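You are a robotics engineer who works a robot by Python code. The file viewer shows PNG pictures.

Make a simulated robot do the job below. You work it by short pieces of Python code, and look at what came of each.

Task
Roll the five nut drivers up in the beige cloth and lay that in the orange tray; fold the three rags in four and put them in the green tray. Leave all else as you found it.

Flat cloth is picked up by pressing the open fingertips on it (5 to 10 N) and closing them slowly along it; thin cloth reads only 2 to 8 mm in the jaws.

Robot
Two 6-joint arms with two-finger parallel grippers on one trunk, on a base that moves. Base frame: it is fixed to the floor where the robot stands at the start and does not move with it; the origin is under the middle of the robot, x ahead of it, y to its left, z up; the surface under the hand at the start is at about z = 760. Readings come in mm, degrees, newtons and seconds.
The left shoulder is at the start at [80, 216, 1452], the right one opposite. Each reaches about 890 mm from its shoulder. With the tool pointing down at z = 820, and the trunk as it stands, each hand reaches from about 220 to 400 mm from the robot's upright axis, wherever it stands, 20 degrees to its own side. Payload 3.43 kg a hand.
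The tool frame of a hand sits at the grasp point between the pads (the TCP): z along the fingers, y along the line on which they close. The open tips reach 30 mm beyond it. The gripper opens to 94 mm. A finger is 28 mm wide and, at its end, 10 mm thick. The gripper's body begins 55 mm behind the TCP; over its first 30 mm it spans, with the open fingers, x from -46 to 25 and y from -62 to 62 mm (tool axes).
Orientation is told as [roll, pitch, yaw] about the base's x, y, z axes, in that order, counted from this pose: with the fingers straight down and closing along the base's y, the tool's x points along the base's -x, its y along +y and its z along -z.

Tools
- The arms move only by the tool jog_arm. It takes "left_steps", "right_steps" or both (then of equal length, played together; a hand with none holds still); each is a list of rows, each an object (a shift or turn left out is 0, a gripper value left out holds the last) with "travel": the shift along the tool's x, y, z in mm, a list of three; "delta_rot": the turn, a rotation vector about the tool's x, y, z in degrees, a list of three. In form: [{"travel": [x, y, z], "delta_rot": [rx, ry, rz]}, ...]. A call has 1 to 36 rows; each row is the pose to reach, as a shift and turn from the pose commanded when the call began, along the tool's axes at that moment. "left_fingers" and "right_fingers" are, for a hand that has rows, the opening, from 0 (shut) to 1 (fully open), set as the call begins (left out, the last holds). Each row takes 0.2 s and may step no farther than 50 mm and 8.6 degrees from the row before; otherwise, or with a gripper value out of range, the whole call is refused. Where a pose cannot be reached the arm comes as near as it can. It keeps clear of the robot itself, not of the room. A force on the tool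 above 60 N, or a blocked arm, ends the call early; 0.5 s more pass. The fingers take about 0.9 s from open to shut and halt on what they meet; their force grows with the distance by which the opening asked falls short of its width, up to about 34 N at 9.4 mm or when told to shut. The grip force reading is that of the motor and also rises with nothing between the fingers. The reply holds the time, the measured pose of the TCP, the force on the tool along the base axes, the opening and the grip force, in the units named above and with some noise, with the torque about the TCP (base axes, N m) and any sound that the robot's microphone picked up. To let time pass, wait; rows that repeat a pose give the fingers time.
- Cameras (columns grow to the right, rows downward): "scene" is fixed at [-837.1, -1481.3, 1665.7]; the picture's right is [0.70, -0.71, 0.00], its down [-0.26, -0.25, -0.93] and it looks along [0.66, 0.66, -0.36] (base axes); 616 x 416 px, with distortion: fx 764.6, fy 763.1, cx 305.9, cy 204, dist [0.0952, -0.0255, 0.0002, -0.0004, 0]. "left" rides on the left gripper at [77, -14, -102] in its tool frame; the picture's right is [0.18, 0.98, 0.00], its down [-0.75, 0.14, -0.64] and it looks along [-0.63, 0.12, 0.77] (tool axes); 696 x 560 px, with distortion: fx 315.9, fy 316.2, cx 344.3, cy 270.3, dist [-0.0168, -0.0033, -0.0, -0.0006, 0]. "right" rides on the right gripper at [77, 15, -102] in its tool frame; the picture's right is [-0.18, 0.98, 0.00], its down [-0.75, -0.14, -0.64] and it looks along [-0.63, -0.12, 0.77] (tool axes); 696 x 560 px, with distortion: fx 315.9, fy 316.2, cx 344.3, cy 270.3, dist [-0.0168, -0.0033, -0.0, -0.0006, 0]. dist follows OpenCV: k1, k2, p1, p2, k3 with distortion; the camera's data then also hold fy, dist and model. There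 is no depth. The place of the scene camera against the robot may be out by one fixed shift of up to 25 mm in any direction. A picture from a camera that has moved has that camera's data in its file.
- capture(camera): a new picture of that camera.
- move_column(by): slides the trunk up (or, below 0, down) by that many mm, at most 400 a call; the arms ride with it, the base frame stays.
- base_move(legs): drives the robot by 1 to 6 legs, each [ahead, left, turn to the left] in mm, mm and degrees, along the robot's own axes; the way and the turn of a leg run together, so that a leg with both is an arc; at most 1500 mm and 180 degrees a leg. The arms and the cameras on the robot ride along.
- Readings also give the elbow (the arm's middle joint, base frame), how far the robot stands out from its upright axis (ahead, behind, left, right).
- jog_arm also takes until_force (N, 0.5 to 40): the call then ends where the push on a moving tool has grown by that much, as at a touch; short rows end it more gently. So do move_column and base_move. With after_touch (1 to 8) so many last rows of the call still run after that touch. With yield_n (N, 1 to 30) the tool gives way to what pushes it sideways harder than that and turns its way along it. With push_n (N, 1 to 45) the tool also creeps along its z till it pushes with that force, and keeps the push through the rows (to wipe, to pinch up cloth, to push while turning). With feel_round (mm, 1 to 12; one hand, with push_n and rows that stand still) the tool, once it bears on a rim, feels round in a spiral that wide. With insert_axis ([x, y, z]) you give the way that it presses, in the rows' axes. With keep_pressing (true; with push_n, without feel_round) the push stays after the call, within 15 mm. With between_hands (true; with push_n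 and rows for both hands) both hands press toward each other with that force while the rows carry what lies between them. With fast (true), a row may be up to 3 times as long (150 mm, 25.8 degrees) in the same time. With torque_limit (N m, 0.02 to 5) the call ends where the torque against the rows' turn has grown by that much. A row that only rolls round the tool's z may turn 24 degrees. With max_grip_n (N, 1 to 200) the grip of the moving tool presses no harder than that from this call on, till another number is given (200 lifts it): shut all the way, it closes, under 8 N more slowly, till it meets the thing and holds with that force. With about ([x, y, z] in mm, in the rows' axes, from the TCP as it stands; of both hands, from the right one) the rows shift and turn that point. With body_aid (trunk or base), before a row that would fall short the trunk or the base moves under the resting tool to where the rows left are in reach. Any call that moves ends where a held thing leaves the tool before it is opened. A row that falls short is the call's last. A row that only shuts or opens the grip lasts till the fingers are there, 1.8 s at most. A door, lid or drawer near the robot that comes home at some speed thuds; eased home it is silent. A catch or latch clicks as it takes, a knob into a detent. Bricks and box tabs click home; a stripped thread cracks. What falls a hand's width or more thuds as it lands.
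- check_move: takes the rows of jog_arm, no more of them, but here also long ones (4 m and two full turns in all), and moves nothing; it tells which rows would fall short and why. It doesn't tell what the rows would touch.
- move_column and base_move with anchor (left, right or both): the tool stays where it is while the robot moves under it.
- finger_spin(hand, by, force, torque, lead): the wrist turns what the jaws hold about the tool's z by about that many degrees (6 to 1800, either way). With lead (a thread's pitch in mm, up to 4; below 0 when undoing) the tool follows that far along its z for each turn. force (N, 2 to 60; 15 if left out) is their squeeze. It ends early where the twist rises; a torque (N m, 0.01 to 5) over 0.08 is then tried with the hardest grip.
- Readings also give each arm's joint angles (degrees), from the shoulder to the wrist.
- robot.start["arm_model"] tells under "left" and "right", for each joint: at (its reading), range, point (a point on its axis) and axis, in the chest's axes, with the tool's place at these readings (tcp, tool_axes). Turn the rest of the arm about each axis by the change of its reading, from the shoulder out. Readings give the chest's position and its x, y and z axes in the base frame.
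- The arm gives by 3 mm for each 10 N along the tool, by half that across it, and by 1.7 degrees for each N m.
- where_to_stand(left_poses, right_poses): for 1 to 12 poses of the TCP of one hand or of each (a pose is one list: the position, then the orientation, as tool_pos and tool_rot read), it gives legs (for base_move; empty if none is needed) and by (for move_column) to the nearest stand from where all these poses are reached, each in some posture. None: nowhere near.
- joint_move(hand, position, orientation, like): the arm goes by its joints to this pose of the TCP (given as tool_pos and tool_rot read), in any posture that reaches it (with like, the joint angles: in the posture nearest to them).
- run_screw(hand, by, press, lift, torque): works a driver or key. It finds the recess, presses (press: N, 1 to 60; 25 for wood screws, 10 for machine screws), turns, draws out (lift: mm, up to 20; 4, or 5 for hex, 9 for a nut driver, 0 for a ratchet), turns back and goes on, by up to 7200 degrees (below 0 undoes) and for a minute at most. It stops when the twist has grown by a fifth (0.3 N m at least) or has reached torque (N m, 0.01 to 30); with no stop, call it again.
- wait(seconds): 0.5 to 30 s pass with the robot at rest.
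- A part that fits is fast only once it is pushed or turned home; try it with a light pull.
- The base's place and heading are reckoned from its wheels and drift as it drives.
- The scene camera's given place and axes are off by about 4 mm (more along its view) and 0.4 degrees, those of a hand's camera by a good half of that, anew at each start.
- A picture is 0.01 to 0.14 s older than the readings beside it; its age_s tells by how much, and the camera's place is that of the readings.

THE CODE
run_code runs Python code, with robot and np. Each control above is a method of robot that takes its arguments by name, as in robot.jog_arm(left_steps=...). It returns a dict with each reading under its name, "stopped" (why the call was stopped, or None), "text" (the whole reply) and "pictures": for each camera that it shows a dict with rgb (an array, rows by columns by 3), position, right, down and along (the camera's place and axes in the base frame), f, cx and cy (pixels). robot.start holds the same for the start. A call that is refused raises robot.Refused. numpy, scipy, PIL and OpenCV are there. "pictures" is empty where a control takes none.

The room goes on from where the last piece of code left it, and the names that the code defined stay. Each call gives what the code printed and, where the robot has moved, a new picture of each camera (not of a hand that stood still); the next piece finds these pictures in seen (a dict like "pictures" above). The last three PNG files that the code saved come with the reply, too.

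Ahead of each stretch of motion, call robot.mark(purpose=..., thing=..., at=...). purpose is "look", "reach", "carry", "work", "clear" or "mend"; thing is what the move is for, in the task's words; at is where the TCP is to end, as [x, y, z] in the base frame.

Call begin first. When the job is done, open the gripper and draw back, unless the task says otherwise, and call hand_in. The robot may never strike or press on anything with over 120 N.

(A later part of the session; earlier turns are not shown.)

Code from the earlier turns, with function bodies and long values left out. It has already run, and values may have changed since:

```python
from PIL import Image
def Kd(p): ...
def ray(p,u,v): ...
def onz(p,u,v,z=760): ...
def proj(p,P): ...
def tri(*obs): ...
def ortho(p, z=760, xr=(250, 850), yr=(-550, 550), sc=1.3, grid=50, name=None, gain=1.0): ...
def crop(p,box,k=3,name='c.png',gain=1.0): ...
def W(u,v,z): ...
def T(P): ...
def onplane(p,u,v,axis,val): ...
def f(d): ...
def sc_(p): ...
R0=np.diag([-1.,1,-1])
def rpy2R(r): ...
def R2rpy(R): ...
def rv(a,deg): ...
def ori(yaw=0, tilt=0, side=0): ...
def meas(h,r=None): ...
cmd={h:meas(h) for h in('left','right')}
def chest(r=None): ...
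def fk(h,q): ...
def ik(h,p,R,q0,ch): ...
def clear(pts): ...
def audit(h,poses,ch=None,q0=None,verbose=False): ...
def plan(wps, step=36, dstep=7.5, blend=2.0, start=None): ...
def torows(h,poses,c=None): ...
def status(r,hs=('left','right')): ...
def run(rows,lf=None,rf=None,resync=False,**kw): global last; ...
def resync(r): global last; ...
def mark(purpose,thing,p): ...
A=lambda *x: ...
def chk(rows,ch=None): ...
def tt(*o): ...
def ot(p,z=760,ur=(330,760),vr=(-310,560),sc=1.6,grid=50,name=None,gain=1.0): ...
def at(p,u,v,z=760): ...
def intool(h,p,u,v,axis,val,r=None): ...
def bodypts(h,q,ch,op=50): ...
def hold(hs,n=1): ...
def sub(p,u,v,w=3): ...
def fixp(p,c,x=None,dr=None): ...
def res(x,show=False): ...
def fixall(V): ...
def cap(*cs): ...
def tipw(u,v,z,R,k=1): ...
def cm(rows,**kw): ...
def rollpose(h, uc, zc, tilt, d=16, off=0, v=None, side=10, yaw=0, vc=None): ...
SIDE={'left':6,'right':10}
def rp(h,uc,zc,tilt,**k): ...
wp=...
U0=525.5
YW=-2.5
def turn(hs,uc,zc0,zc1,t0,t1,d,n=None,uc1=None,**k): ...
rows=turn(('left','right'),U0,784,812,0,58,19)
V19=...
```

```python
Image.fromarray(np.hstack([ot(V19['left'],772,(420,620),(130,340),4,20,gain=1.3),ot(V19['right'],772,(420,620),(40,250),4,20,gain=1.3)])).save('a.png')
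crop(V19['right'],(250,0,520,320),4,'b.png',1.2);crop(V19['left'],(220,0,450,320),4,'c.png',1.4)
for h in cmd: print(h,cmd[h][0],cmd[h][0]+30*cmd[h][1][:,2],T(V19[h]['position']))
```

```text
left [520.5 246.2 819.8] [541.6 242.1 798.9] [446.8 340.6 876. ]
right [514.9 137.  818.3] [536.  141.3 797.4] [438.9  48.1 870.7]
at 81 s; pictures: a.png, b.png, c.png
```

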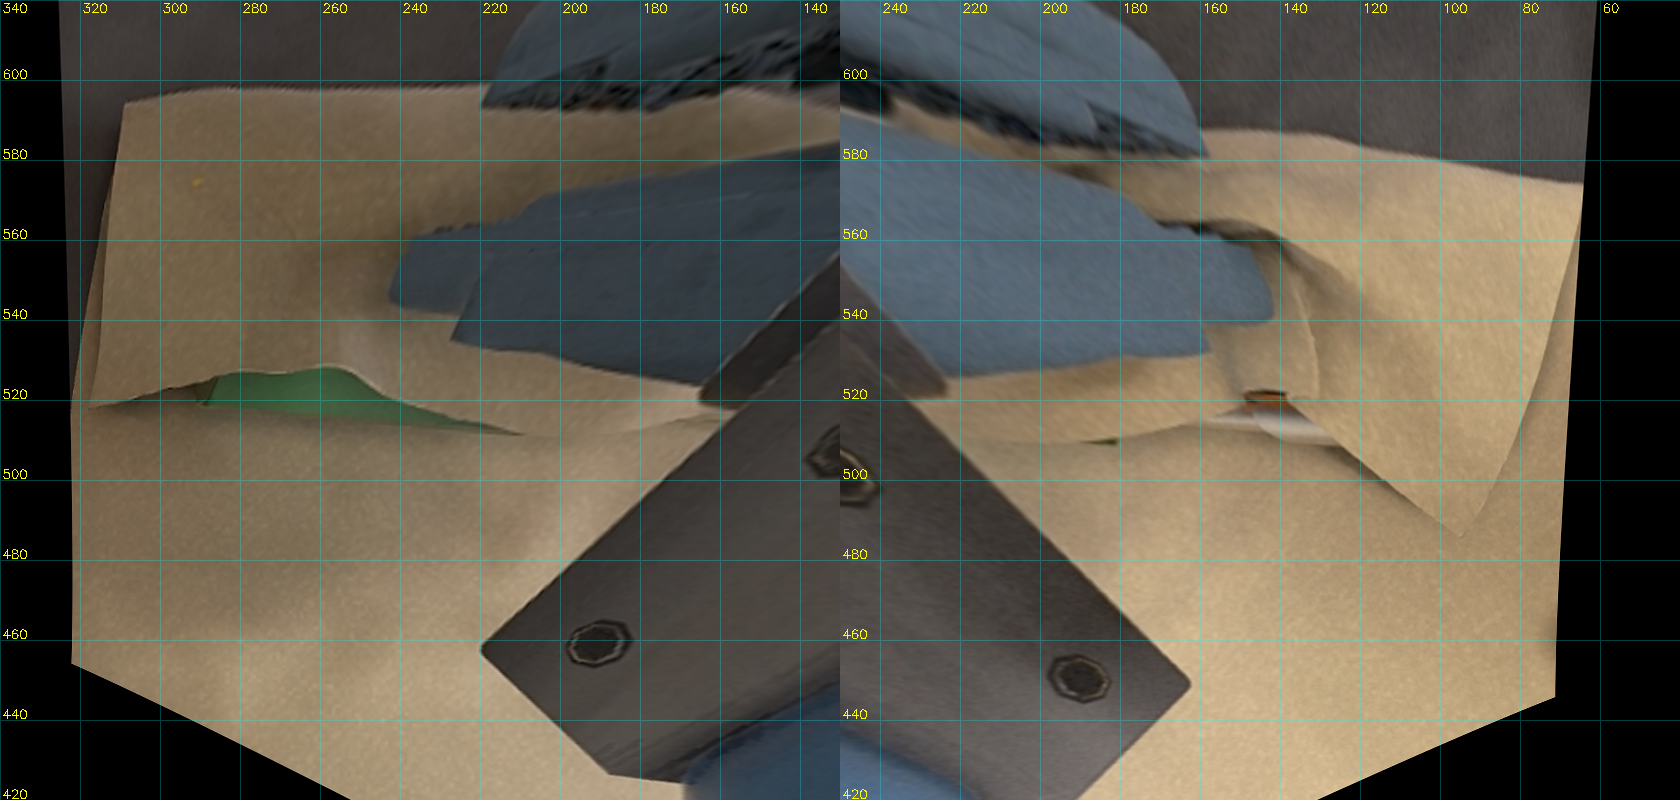

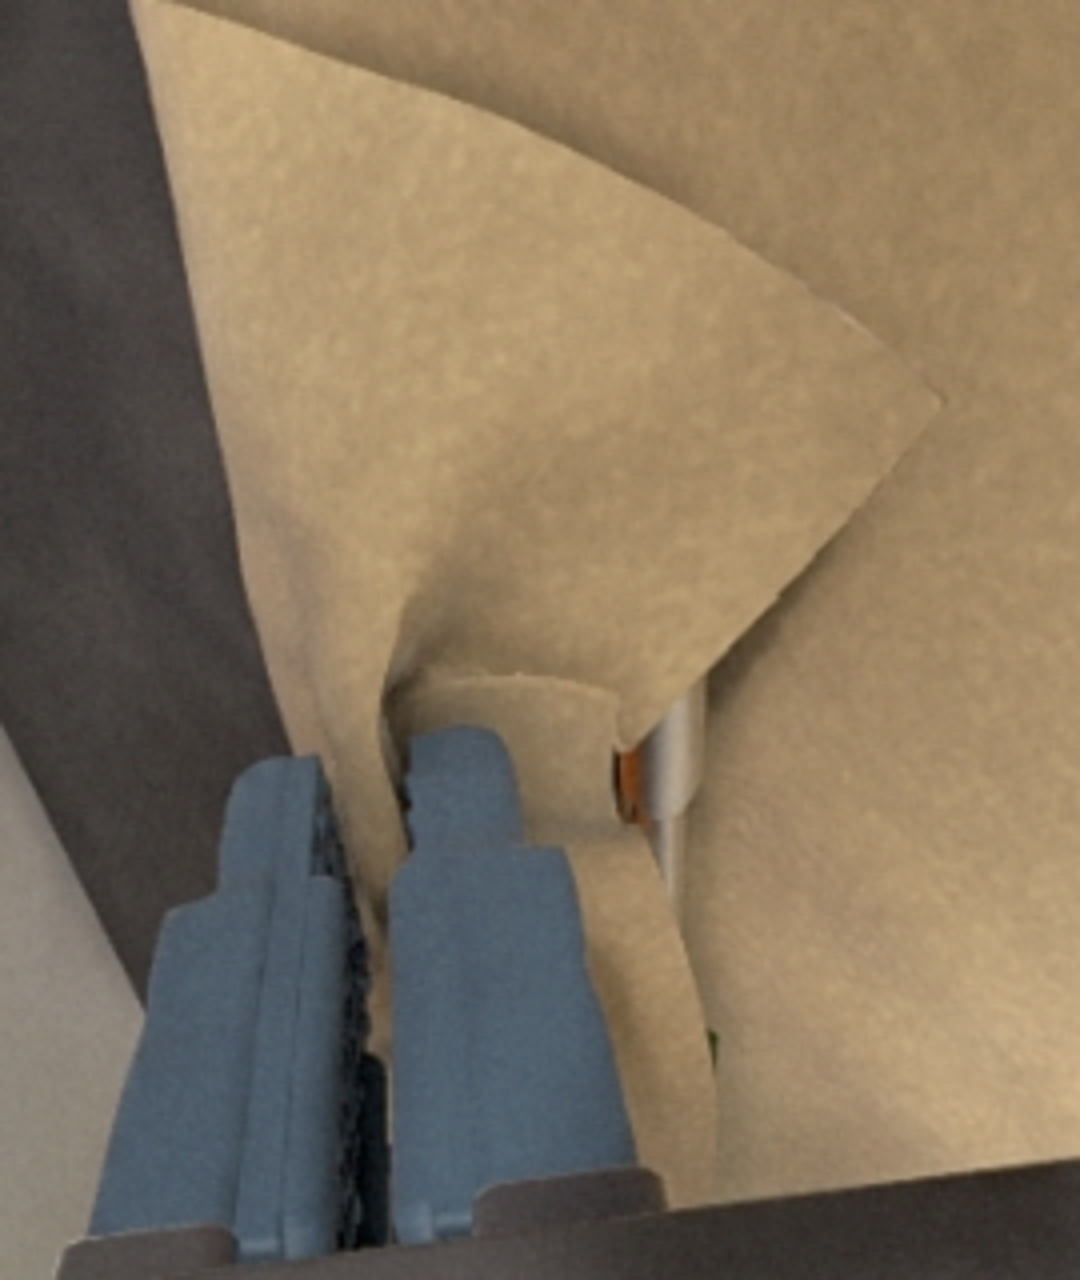

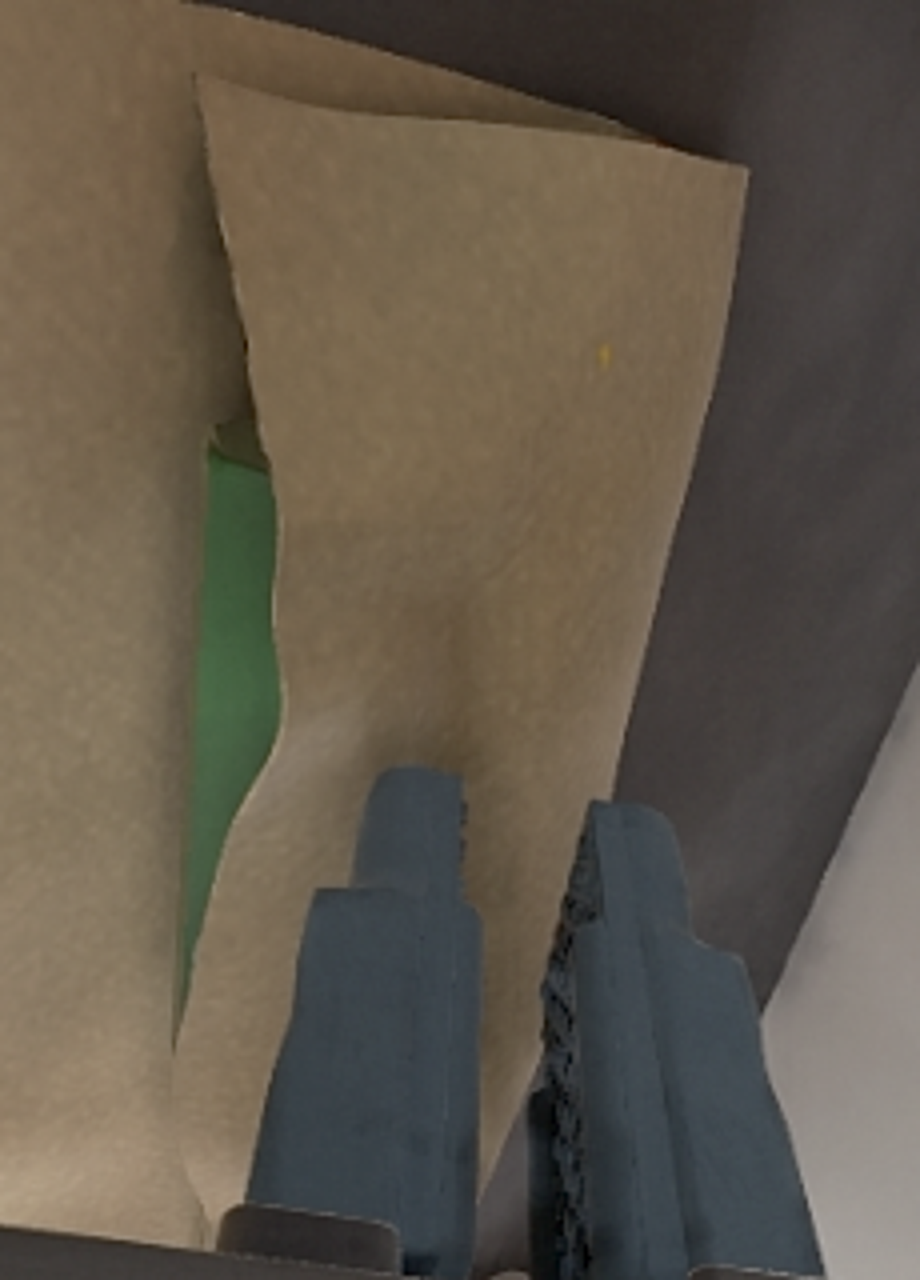

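```python
def back(h,d,up=0,dv=0): return cmd[h][0]-d*cmd[h][1][:,2]+A(0,dv,up)
wp={'left':[(back('left',18,10,4),cmd['left'][1],.6),(A(475,272,850),ori(-65,34,-6)),(A(385,272,826),ori(0,22,-4))],
    'right':[(back('right',18,10,-4),cmd['right'][1],.6),(A(475,110,850),ori(65,34,12)),(A(380,108,826),ori(0,22,12))]}
rows=plan(wp,blend=1.5,dstep=8.2);chk(rows)
if cm(rows):
    mark('mend','near edge of the beige cloth',A(380,272,790))
    r=run(rows,lf=28,rf=28,max_grip_n=200)
    V20=cap()
    Image.fromarray(np.vstack([ot(V20['left'],760,(340,620),(40,360),2.8,20,gain=1.3),ot(V20['right'],760,(340,620),(40,360),2.8,20,gain=1.3)])).save('a.png')
    crop(V20['scene'],(190,170,350,300),6,'b.png',1.3)
```

```text
left rows 15 ikerr 0.0 limit margin(deg,joint,row) (np.float64(24.5), 3, 14) maxdq 9 {} qend [ -7.3 -35.9   0.  122.5   1.3 -64.3   6.4]
right rows 15 ikerr 0.0 limit margin(deg,joint,row) (np.float64(34.5), 3, 14) maxdq 9 {} qend [-56.4 -19.6   0.  112.5 -11.5 -70.7  55.5]
every row is in reach
t 84.8 stopped: None
  left tcp [384.6 272.  825.9] dcmd [-0.4  0.  -0.1] dang 0.2 F [0.3 1.6 2.4] w 27.8 gf 0.0
  right tcp [379.8 108.4 826. ] dcmd [-0.2  0.4  0. ] dang 0.2 F [ 0.4 -2.1  0.7] w 27.5 gf 0.1
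  | left joints allow a turn about the tool's z of: [180.0, -160.0] / right joints allow a turn about the tool's z of: [110.0, -220.0]
at 85 s; pictures: scene, right, left, a.png, b.png
```

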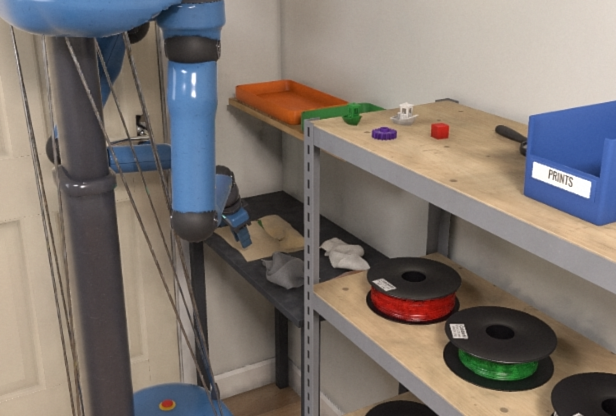

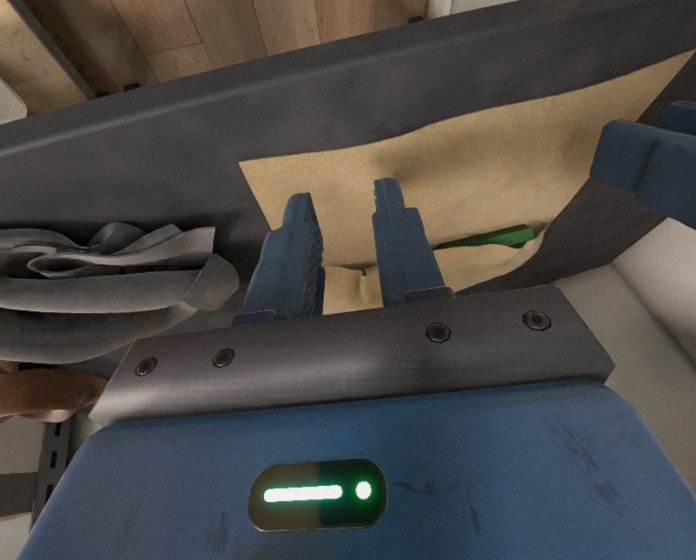

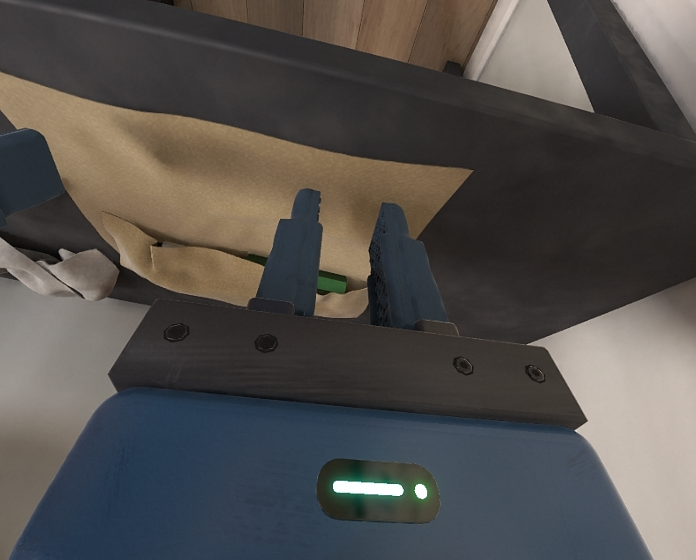

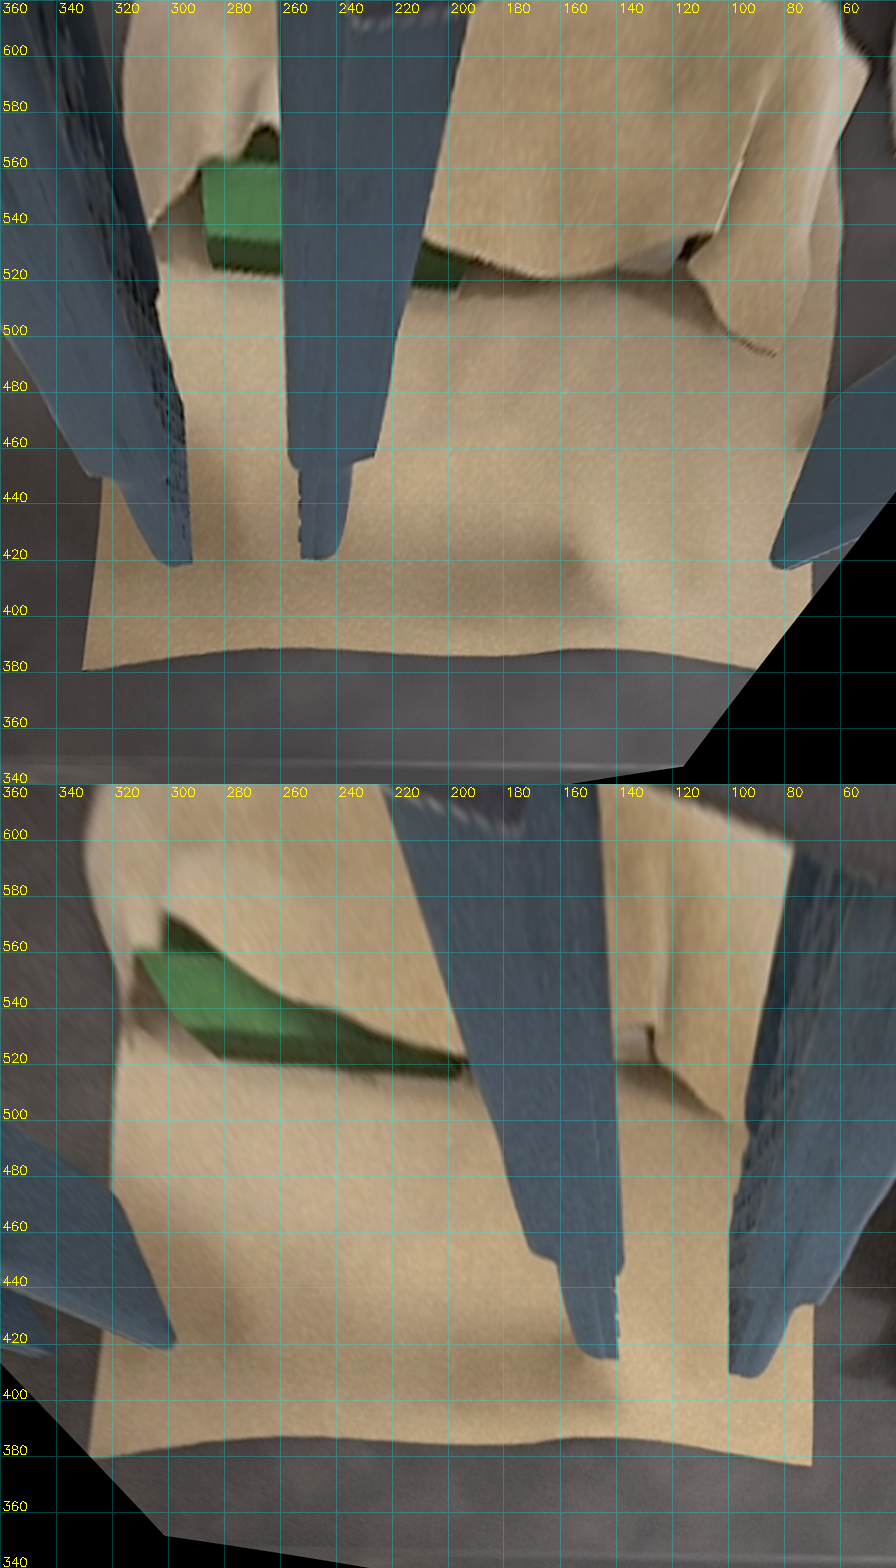

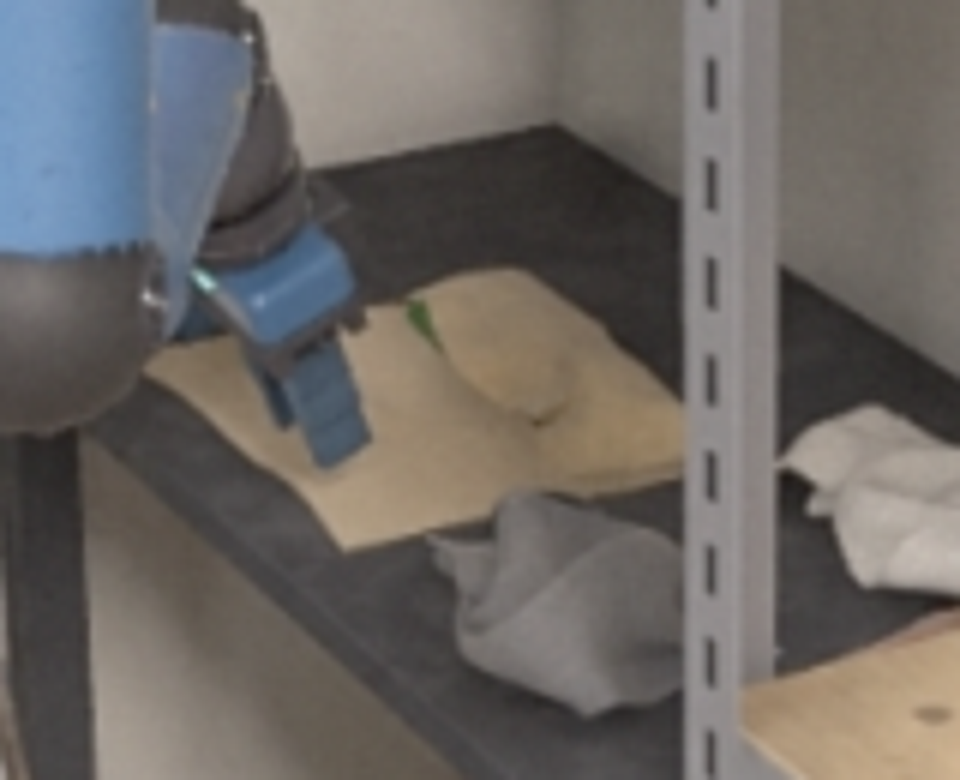

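```python
def orz(psi=0,tilt=0): return rv([0,0,1],psi)@rv([0,1,0],-tilt)@R0
wp={'left':[(A(393,275,808),orz(0,20),.6),(A(394.5,275,795),orz(0,20),.4)],'right':[(A(388,118,808),orz(3,20),.6),(A(389.5,119,795),orz(3,20),.4)]}
rows=plan(wp,blend=1.2);chk(rows)
if cm(rows):
    r=run(rows)
    r=run(hold(('left','right'),4),push_n=8)
```

```text
left rows 5 ikerr 0.0 limit margin(deg,joint,row) (np.float64(25.1), 3, 0) maxdq 2 {} qend [-10.8 -32.1   0.  115.7  -4.2 -64.   12.2]
right rows 5 ikerr 0.0 limit margin(deg,joint,row) (np.float64(34.9), 5, 3) maxdq 4 {} qend [-59.6 -11.4   0.  101.5 -16.8 -79.2  57.9]
every row is in reach
t 86.2 stopped: None
  left tcp [394.5 275.1 795.2] dcmd [0.  0.1 0.2] dang 0.2 F [-0.8 -0.3  4.9] w 27.8 gf 0.0
  right tcp [388.9 119.2 795.2] dcmd [-0.6  0.2  0.2] dang 0.1 F [-0.2 -1.7  0.5] w 27.5 gf 0.1
  | left joints allow a turn about the tool's z of: [180.0, -160.0] / right joints allow a turn about the tool's z of: [110.0, -230.0]
t 87.2 stopped: None
  left tcp [394.5 274.7 794.3] dcmd [-0.  -0.3 -0.7] dang 0.3 F [-1.4  0.8  7.9] w 27.5 gf 0.0
  right tcp [389.9 118.8 793.3] dcmd [ 0.4 -0.2 -1.7] dang 0.1 F [-1.2 -0.9  7.6] w 27.5 gf 0.1
  | left joints allow a turn about the tool's z of: [180.0, -160.0] / right joints allow a turn about the tool's z of: [110.0, -230.0]
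at 87 s; pictures: scene, right, left
```

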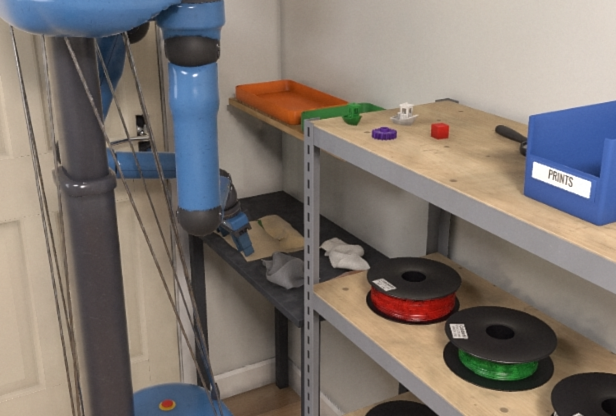

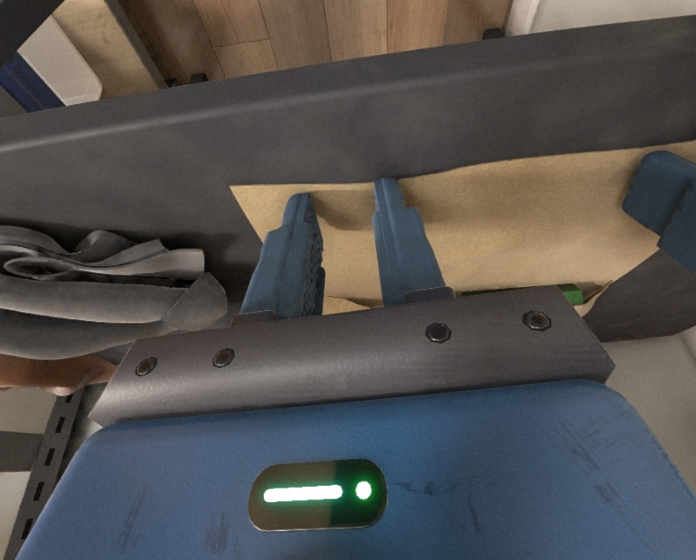

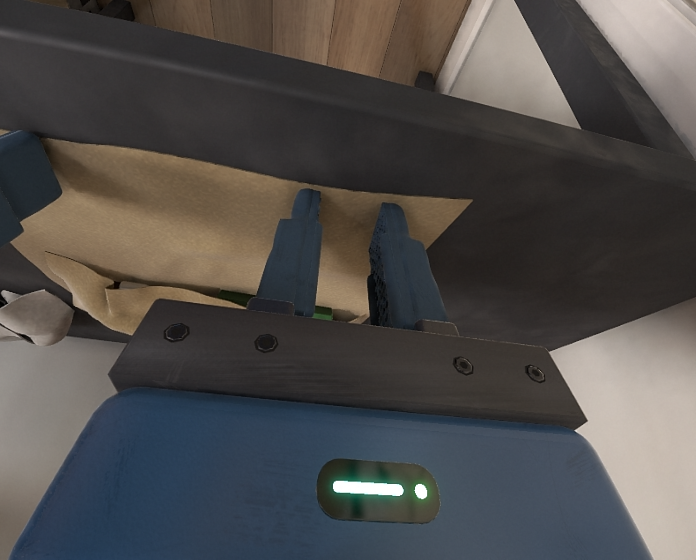

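```python
mark('work','pinch the near edge of the beige cloth',A(394,266,794))
pl,Rl=cmd['left'];pr,Rr_=cmd['right']
ks=[0.5,2.5,5,7.5,9,9]
rows={'left':[(pl+A(0,-k,0),Rl) for k in ks],'right':[(pr+A(0,k,0),Rr_) for k in ks]}
r=run(rows,lf=0,rf=0,push_n=8,max_grip_n=22)
```

```text
t 93.7 stopped: None
  left tcp [394.9 266.4 794.1] dcmd [ 0.5  0.7 -0.2] dang 0.1 F [1.4 4.  8. ] w 1.7 gf 20.7
  right tcp [390.5 127.1 793.4] dcmd [ 0.6 -0.7  0.1] dang 0.4 F [-0.1 -4.3  9. ] w 0.0 gf 10.2
  | left joints allow a turn about the tool's z of: [180.0, -150.0] / right joints allow a turn about the tool's z of: [110.0, -230.0]
at 94 s; pictures: scene, right, left
```

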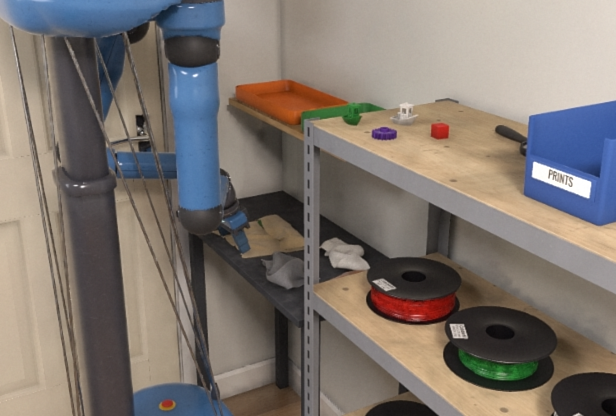

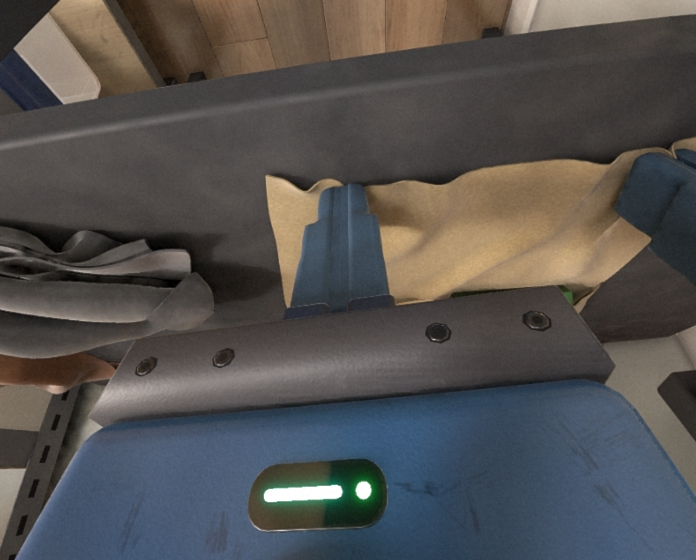

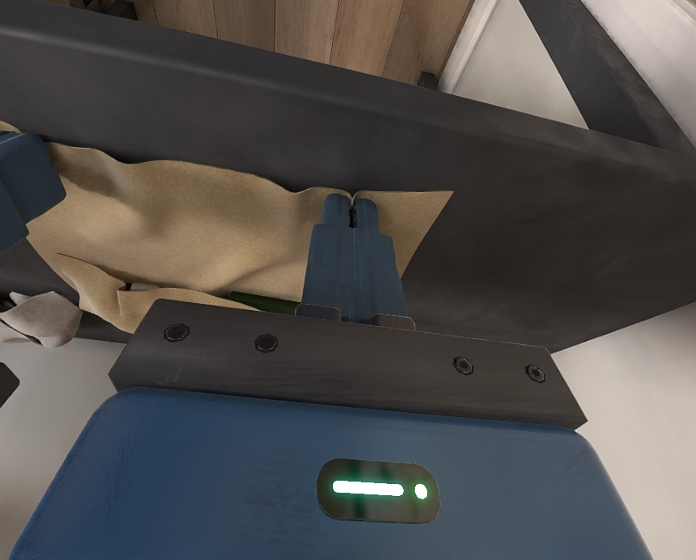

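```python
V21=cap('right');print('corner',at(V21['right'],266,175,761),at(V21['right'],420,181,761))
mark('mend','near edge of the beige cloth, right pinch',A(400,131,794))
p=cmd['right'][0]
r=run(plan({'right':[(p+A(2,1,9),orz(3,17),.5)]},blend=1.0))
r=run(plan({'right':[(A(401,133,802),orz(2,13),.4),(A(401,133,801),orz(2,13),.1),(A(401,133,794.5),orz(2,13),.3)]},blend=1.0),rf=36,max_grip_n=200)
r=run(hold(('right',),4),push_n=7)
```

```text
corner [373.4  96.2 761. ] [388.9 161.1 761. ]
t 94.7 stopped: None
  right tcp [392.8 129.3 799.4] dcmd [ 0.3  1.2 -3. ] dang 0.6 F [ 0.6 -1.   0.1] w 0.0 gf 9.3
  | right joints allow a turn about the tool's z of: [110.0, -220.0]
t 95.7 stopped: None
  right tcp [401.  133.9 793. ] dcmd [-0.   0.9 -1.5] dang 0.3 F [ 1.5 -1.2  4. ] w 36.0 gf 0.0
  | right joints allow a turn about the tool's z of: [110.0, -220.0]
t 96.7 stopped: None
  right tcp [401.  134.  792.9] dcmd [-0.   1.  -1.6] dang 0.2 F [ 2.1 -2.   6. ] w 36.0 gf 0.0
  | right joints allow a turn about the tool's z of: [110.0, -220.0]
at 97 s; pictures: scene, right
```

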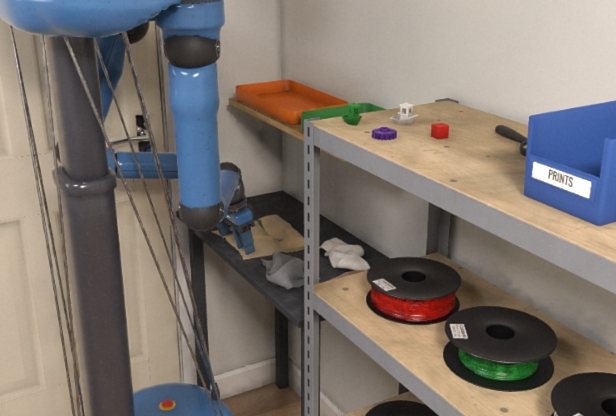

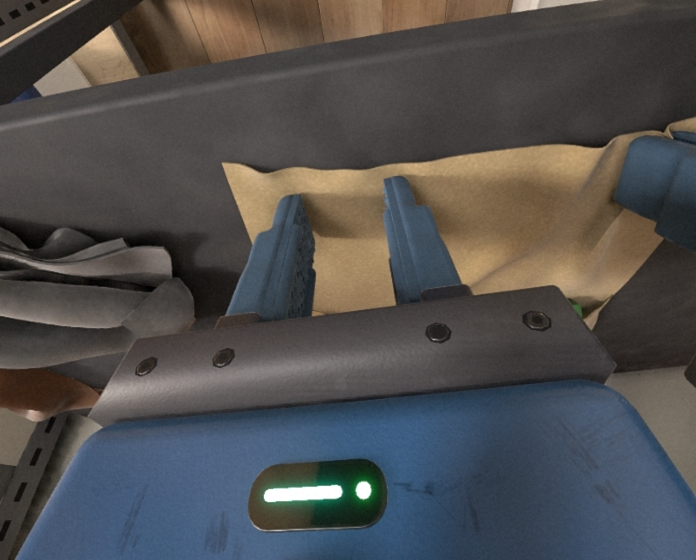

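```python
r=run(hold(('right',),4),rf=0,push_n=7,max_grip_n=22)
```

```text
t 99.1 stopped: None
  right tcp [400.9 134.1 792.9] dcmd [-0.   0.1  0. ] dang 0.1 F [-0.  -1.4  6.7] w 7.0 gf 20.2
  | right joints allow a turn about the tool's z of: [110.0, -220.0]
at 99 s; pictures: scene, right
```

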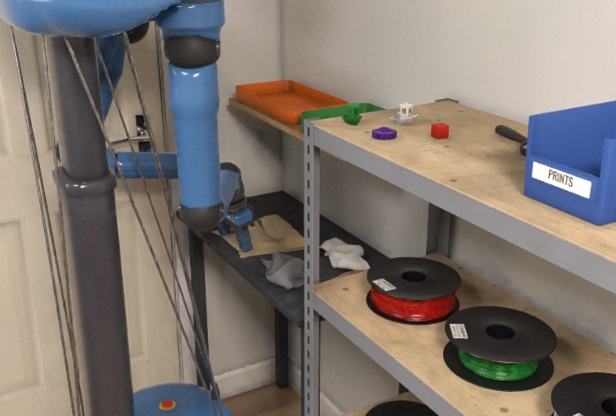

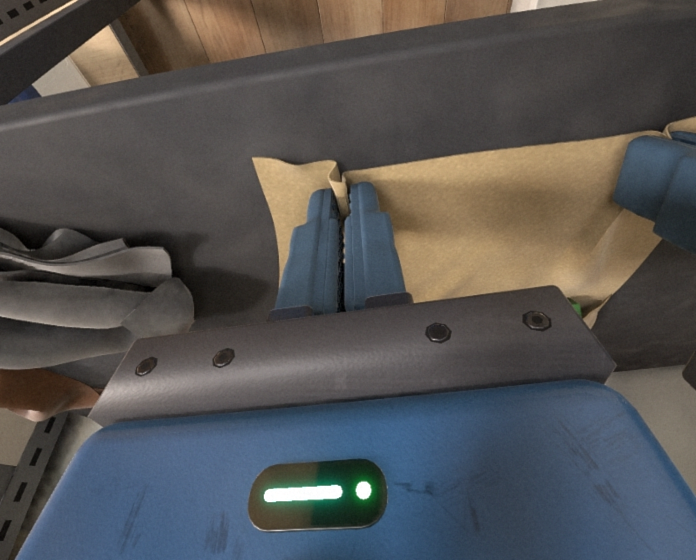

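```python
mark('work','wind the beige cloth round the nut drivers',A(600,262,815))
arcA=[(415,790,18),(445,822,13),(485,838,7)]
wp={'left':[tipw(u,v,z,orz(0,t),.8) for (u,z,t),v in zip(arcA,(266,265,264))],'right':[tipw(u+1,v,z,orz(1,t-4),.8) for (u,z,t),v in zip(arcA,(133,132,130))]}
rowsA=plan(wp,blend=1.5);chk(rowsA)
arcB=[(530,834,-3),(568,818,-12),(592,797,-18)]
wp={'left':[tipw(u+3,v,z,orz(0,t),.7) for (u,z,t),v in zip(arcB,(262,261,260))],'right':[tipw(u-4,v,z,orz(0,t),.7) for (u,z,t),v in zip(arcB,(128,127,126))]}
st={h:rowsA[h][-1] for h in rowsA}
rowsB=plan(wp,blend=1.5,start=st);chk(rowsB,(chest()[0]-[0,0,62],chest()[1]))
cm(rowsA)
```

```text
left rows 6 ikerr 0.0 limit margin(deg,joint,row) (np.float64(16.8), 5, 5) maxdq 8 {'shelf': 22, 'trays': 45} qend [ -7.8 -11.1   0.  116.2  -1.  -98.2   7.8]
right rows 6 ikerr 0.0 limit margin(deg,joint,row) (np.float64(13.2), 5, 5) maxdq 5 {'shelf': 7, 'trays': 32} qend [ -41.     6.5    0.    97.6   -1.9 -101.8   39.3]
left rows 7 ikerr 0.0 limit margin(deg,joint,row) (np.float64(-4.5), 5, 3) maxdq 47 {'shelf': -6, 'trays': 17, 'bwall': 36} qend [  -4.8   22.7    0.    76.7    1.8 -117.4    5.6]
right rows 7 ikerr 0.0 limit margin(deg,joint,row) (np.float64(1.1), 5, 2) maxdq 30 {'shelf': -6, 'trays': 16, 'bwall': 43} qend [ -27.8   33.2    0.    59.6    8.7 -108.7   29.2]
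every row is in reach
at 99 s; pictures: scene
```

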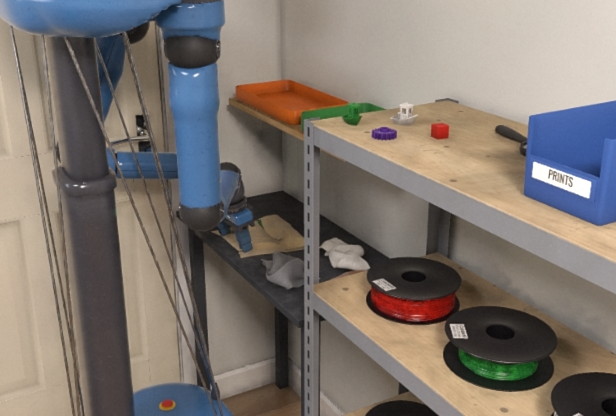

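```python
arcA=[(415,788,18),(442,812,14),(470,820,10)]
wp={'left':[tipw(u,v,z,orz(0,t),.8) for (u,z,t),v in zip(arcA,(266,265,264))],'right':[tipw(u+1,v,z,orz(1,t-4),.8) for (u,z,t),v in zip(arcA,(133,132,130))]}
rowsA=plan(wp,blend=1.5);chk(rowsA)
arcB=[(525,818,2),(566,812,-7),(592,797,-13)]
def mkB(st=None):
    wp={'left':[tipw(u+3,v,z,orz(0,t),.7) for (u,z,t),v in zip(arcB,(262,261,260))],'right':[tipw(u-4,v,z,orz(0,t),.7) for (u,z,t),v in zip(arcB,(128,127,126))]}
    return plan(wp,blend=1.5,start=st)
st={h:rowsA[h][-1] for h in rowsA}
for dz in (30,45,60): chk(mkB(st),(chest()[0]-[0,0,dz],chest()[1]))
```

```text
left rows 5 ikerr 0.0 limit margin(deg,joint,row) (np.float64(24.0), 5, 4) maxdq 8 {'shelf': 55} qend [ -8.6 -15.8   0.  116.6  -1.5 -91.    8.7]
right rows 5 ikerr 0.0 limit margin(deg,joint,row) (np.float64(18.0), 5, 4) maxdq 4 {'shelf': 40} qend [-43.7   3.    0.   98.5  -4.1 -97.   41.8]
left rows 8 ikerr 0.0 limit margin(deg,joint,row) (np.float64(4.9), 5, 5) maxdq 34 {'shelf': 13, 'trays': 34, 'bwall': 56} qend [  -5.    19.1    0.    77.3    1.3 -109.5    5.5]
right rows 8 ikerr 0.0 limit margin(deg,joint,row) (np.float64(10.6), 5, 4) maxdq 19 {'shelf': 13, 'trays': 34} qend [ -28.8   30.     0.    60.2    6.3 -101.7   29.2]
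left rows 8 ikerr 0.0 limit margin(deg,joint,row) (np.float64(2.3), 5, 5) maxdq 36 {'shelf': 13, 'trays': 34, 'bwall': 56} qend [  -5.    19.2    0.    79.9    1.3 -112.1    5.6]
right rows 8 ikerr 0.0 limit margin(deg,joint,row) (np.float64(8.0), 5, 4) maxdq 22 {'shelf': 13, 'trays': 34} qend [ -28.8   29.7    0.    63.4    6.4 -104.5   29.6]
left rows 8 ikerr 0.0 limit margin(deg,joint,row) (np.float64(-0.3), 5, 5) maxdq 39 {'shelf': 13, 'trays': 34, 'bwall': 56} qend [  -5.    19.4    0.    82.4    1.3 -114.7    5.7]
right rows 8 ikerr 0.0 limit margin(deg,joint,row) (np.float64(5.5), 5, 4) maxdq 24 {'shelf': 13, 'trays': 34} qend [ -28.8   29.6    0.    66.3    6.5 -107.3   29.9]
at 99 s; pictures: none, as the robot has not moved
```

```python
wp={'left':[tipw(u,v,z,orz(0,t),.8) for (u,z,t),v in zip(arcA,(266,265,264))]+[tipw(u+3,v,z,orz(0,t),.7) for (u,z,t),v in zip(arcB,(262,261,260))],
    'right':[tipw(u+1,v,z,orz(1,t-4),.8) for (u,z,t),v in zip(arcA,(133,132,130))]+[tipw(u-4,v,z,orz(0,t),.7) for (u,z,t),v in zip(arcB,(128,127,126))]}
rows=plan(wp,blend=1.5);chk(rows);cm(rows)
q=audit('right',rows['right'],verbose=True)
```

```text
left rows 11 ikerr 0.0 limit margin(deg,joint,row) (np.float64(10.2), 5, 8) maxdq 10 {'shelf': 13, 'trays': 34, 'bwall': 56} qend [  -5.    19.4    0.    71.5    1.2 -103.9    5.4]
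right rows 11 ikerr 0.0 limit margin(deg,joint,row) (np.float64(16.0), 5, 7) maxdq 11 {'shelf': 13, 'trays': 34} qend [-28.8  31.1   0.   52.9   6.2 -95.5  28.5]
every row is in reach
   [403.7 133.7 801.4] [-55.2  -6.2   0.   98.9 -10.6 -84.7  53.5] {}
   [415.6 132.8 821. ] [-53.3  -5.    0.  101.3 -10.  -88.4  51.5] {}
   [436.  131.8 837.8] [-49.3  -2.1   0.  101.6  -7.6 -92.6  47.2] {}
   [460.1 130.5 847.1] [-45.    1.7   0.   99.4  -4.9 -95.9  43.1] {'shelf': 51}
   [482.3 129.4 849.3] [-41.8   5.1   0.   95.9  -3.2 -97.3  40.3] {'shelf': 27, 'trays': 52}
   [502.3 128.7 848.6] [-39.3   8.1   0.   92.1  -2.1 -97.6  38.4] {'shelf': 14, 'trays': 39}
   [523.2 128.  847.2] [-36.8  11.8   0.   87.1  -0.6 -98.1  36.4] {'shelf': 13, 'trays': 34}
   [546.3 127.4 844.4] [-33.9  16.9   0.   79.4   1.8 -99.   33.9] {'shelf': 16, 'trays': 37}
   [569.1 126.8 838.7] [-31.3  22.7   0.   69.4   4.  -98.8  31.5] {'shelf': 21, 'trays': 42}
   [587.9 126.2 829.9] [-29.4  28.6   0.   58.    5.7 -96.7  29.4] {'shelf': 16, 'trays': 40}
   [594.7 126.  826.2] [-28.8  31.1   0.   52.9   6.2 -95.5  28.5] {'shelf': 13, 'trays': 35}
right rows 11 ikerr 0.0 limit margin(deg,joint,row) (np.float64(16.0), 5, 7) maxdq 11 {'shelf': 13, 'trays': 34} qend [-28.8  31.1   0.   52.9   6.2 -95.5  28.5]
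at 99 s; pictures: scene
```

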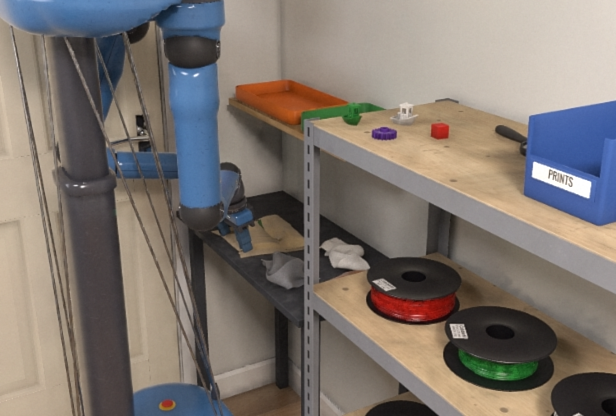

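```python
r=run(rows,resync=True)
V22=cap();crop(V22['scene'],(190,170,350,300),6,'b.png',1.3)
Image.fromarray(np.hstack([ot(V22['left'],780,(460,660),(140,350),4,20,gain=1.3),ot(V22['right'],780,(460,660),(30,240),4,20,gain=1.3)])).save('a.png')
```

```text
t 101.8 stopped: None
  left tcp [601.7 259.2 823.3] dcmd [-0.  -0.8 -2.9] dang 0.5 F [-2.7 -0.1  2. ] w 1.7 gf 20.4
  right tcp [595.5 126.1 823.5] dcmd [ 0.8  0.1 -2.7] dang 0.1 F [-0.2 -0.7  0.8] w 6.7 gf 20.1
  | left joints allow a turn about the tool's z of: [170.0, -160.0] / right joints allow a turn about the tool's z of: [140.0, -200.0]
at 102 s; pictures: scene, right, left, b.png, a.png
```

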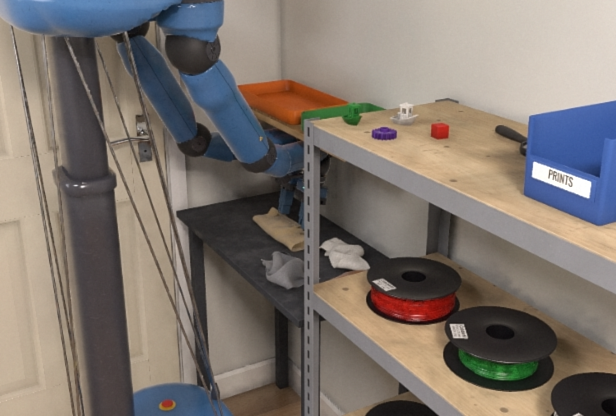

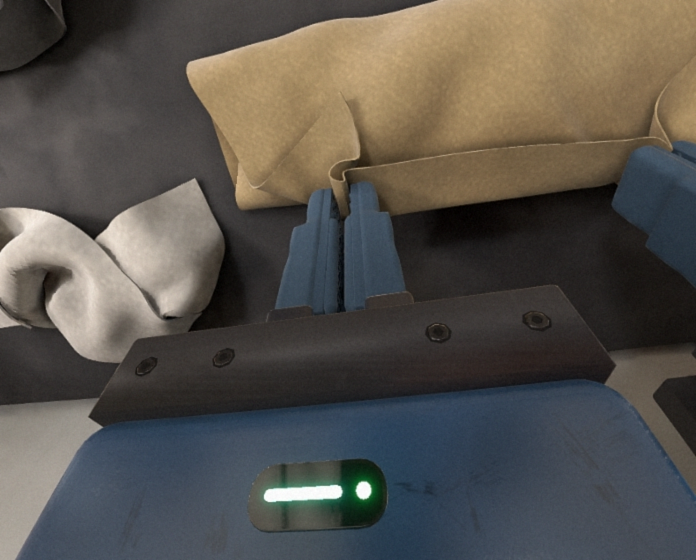

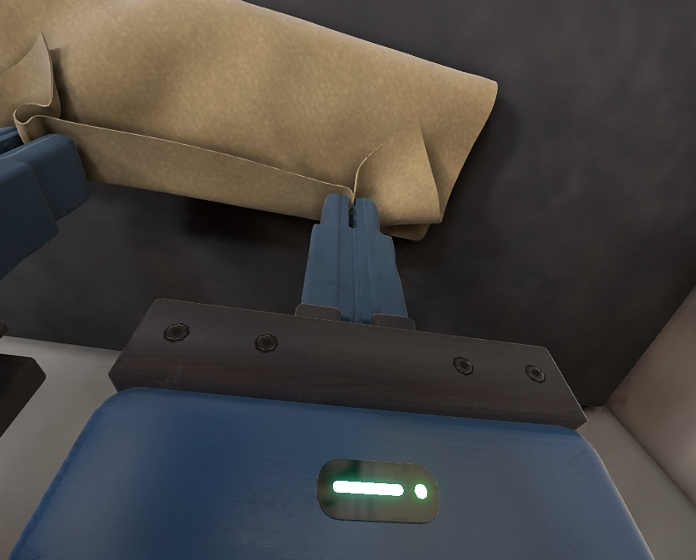

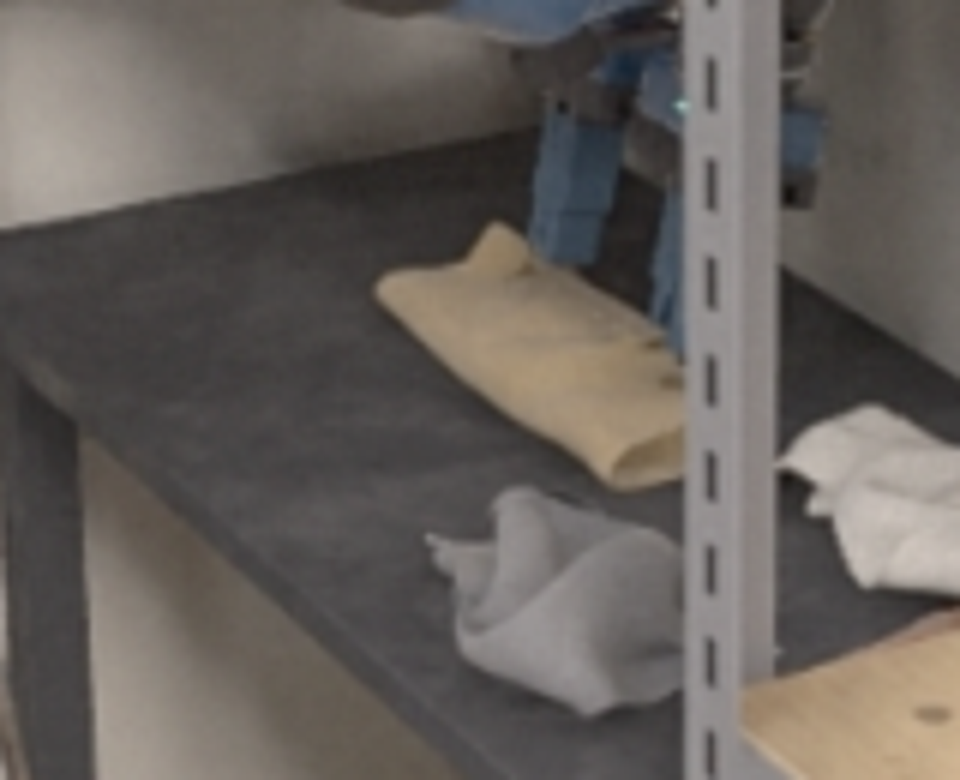

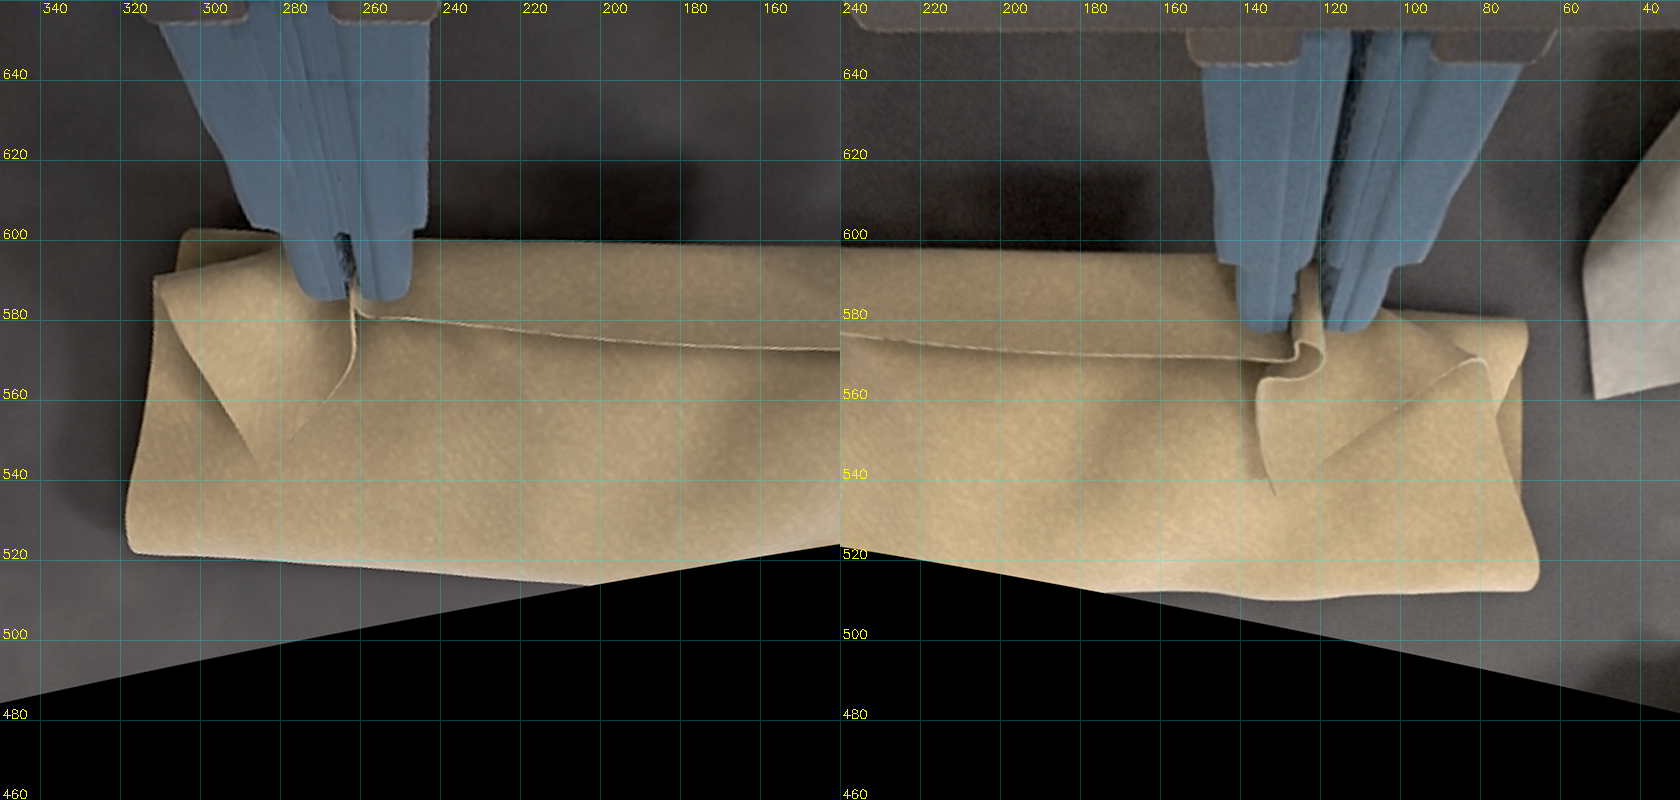

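```python
wp={'left':[tipw(606,260,791,orz(0,-12),.4)],'right':[tipw(599,126,791,orz(0,-11),.4)]}
rows=plan(wp,blend=1.0);chk(rows)
st={h:rows[h][-1] for h in rows}
rows2=plan({'left':[tipw(622,262,797,orz(0,-6),.4),tipw(650,266,812,orz(-6,4),.6)],'right':[tipw(615,124,797,orz(0,-5),.4),tipw(643,120,812,orz(6,6),.6)]},blend=1.2,start=st);chk(rows2)
if cm(rows):
    r=run(rows)
    mark('clear','beige cloth',rows2['left'][-1][0])
    r=run(hold(('left','right')),lf=30,rf=36,max_grip_n=200)
    r=run(rows2)
    V23=cap();crop(V23['scene'],(190,170,350,300),6,'b.png',1.3)
    Image.fromarray(np.hstack([ot(V23['left'],775,(480,680),(140,350),4,20,gain=1.3),ot(V23['right'],775,(480,680),(30,240),4,20,gain=1.3)])).save('a.png')
```

```text
left rows 2 ikerr 0.0 limit margin(deg,joint,row) (np.float64(12.5), 5, 0) maxdq 1 {'shelf': 33, 'trays': 55, 'bwall': 49} qend [  -5.    20.7    0.    68.7    1.1 -101.4    5.3]
right rows 2 ikerr 0.0 limit margin(deg,joint,row) (np.float64(21.3), 5, 0) maxdq 1 {'shelf': 13, 'trays': 36} qend [-28.7  31.8   0.   50.9   5.2 -92.5  28.2]
left rows 6 ikerr 0.0 limit margin(deg,joint,row) (np.float64(14.3), 5, 0) maxdq 3 {'shelf': 19, 'trays': 40, 'bwall': 45} qend [ -4.3  16.5   0.   79.5   0.1 -92.   -1.5]
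right rows 6 ikerr 0.0 limit margin(deg,joint,row) (np.float64(22.9), 5, 0) maxdq 3 {'shelf': 14, 'trays': 36, 'bwall': 55} qend [-29.2  25.3   0.   66.1  -2.3 -85.9  23. ]
every row is in reach
t 103.2 stopped: None
  left tcp [612.6 259.7 820.5] dcmd [ 0.3 -0.3  0.2] dang 0.3 F [-3.2 -1.1  3.4] w 1.7 gf 20.7
  right tcp [604.4 125.5 820.4] dcmd [-0.3 -0.5 -0. ] dang 0.4 F [-1.   0.2 -0.8] w 6.7 gf 19.8
  | left joints allow a turn about the tool's z of: [170.0, -160.0] / right joints allow a turn about the tool's z of: [140.0, -200.0]
t 103.9 stopped: None
  left tcp [613.2 259.7 820. ] dcmd [ 0.9 -0.3 -0.3] dang 0.2 F [-3.   0.5  3.1] w 29.9 gf 0.0
  right tcp [604.8 125.4 819.9] dcmd [ 0.  -0.6 -0.5] dang 0.4 F [-0.4 -1.2 -0.2] w 35.7 gf 0.1
  | left joints allow a turn about the tool's z of: [170.0, -160.0] / right joints allow a turn about the tool's z of: [140.0, -200.0]
t 105.4 stopped: None
  left tcp [648.5 265.8 842.1] dcmd [ 0.6 -0.4  0.2] dang 0.5 F [-1.4  0.7 -0.4] w 29.9 gf 0.1
  right tcp [640.1 119.5 842.1] dcmd [ 0.2 -0.1  0.3] dang 0.2 F [-0.3 -0.7 -0.3] w 35.7 gf 0.0
  | left joints allow a turn about the tool's z of: [170.0, -170.0] / right joints allow a turn about the tool's z of: [150.0, -190.0]
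at 105 s; pictures: scene, right, left, b.png, a.png
```

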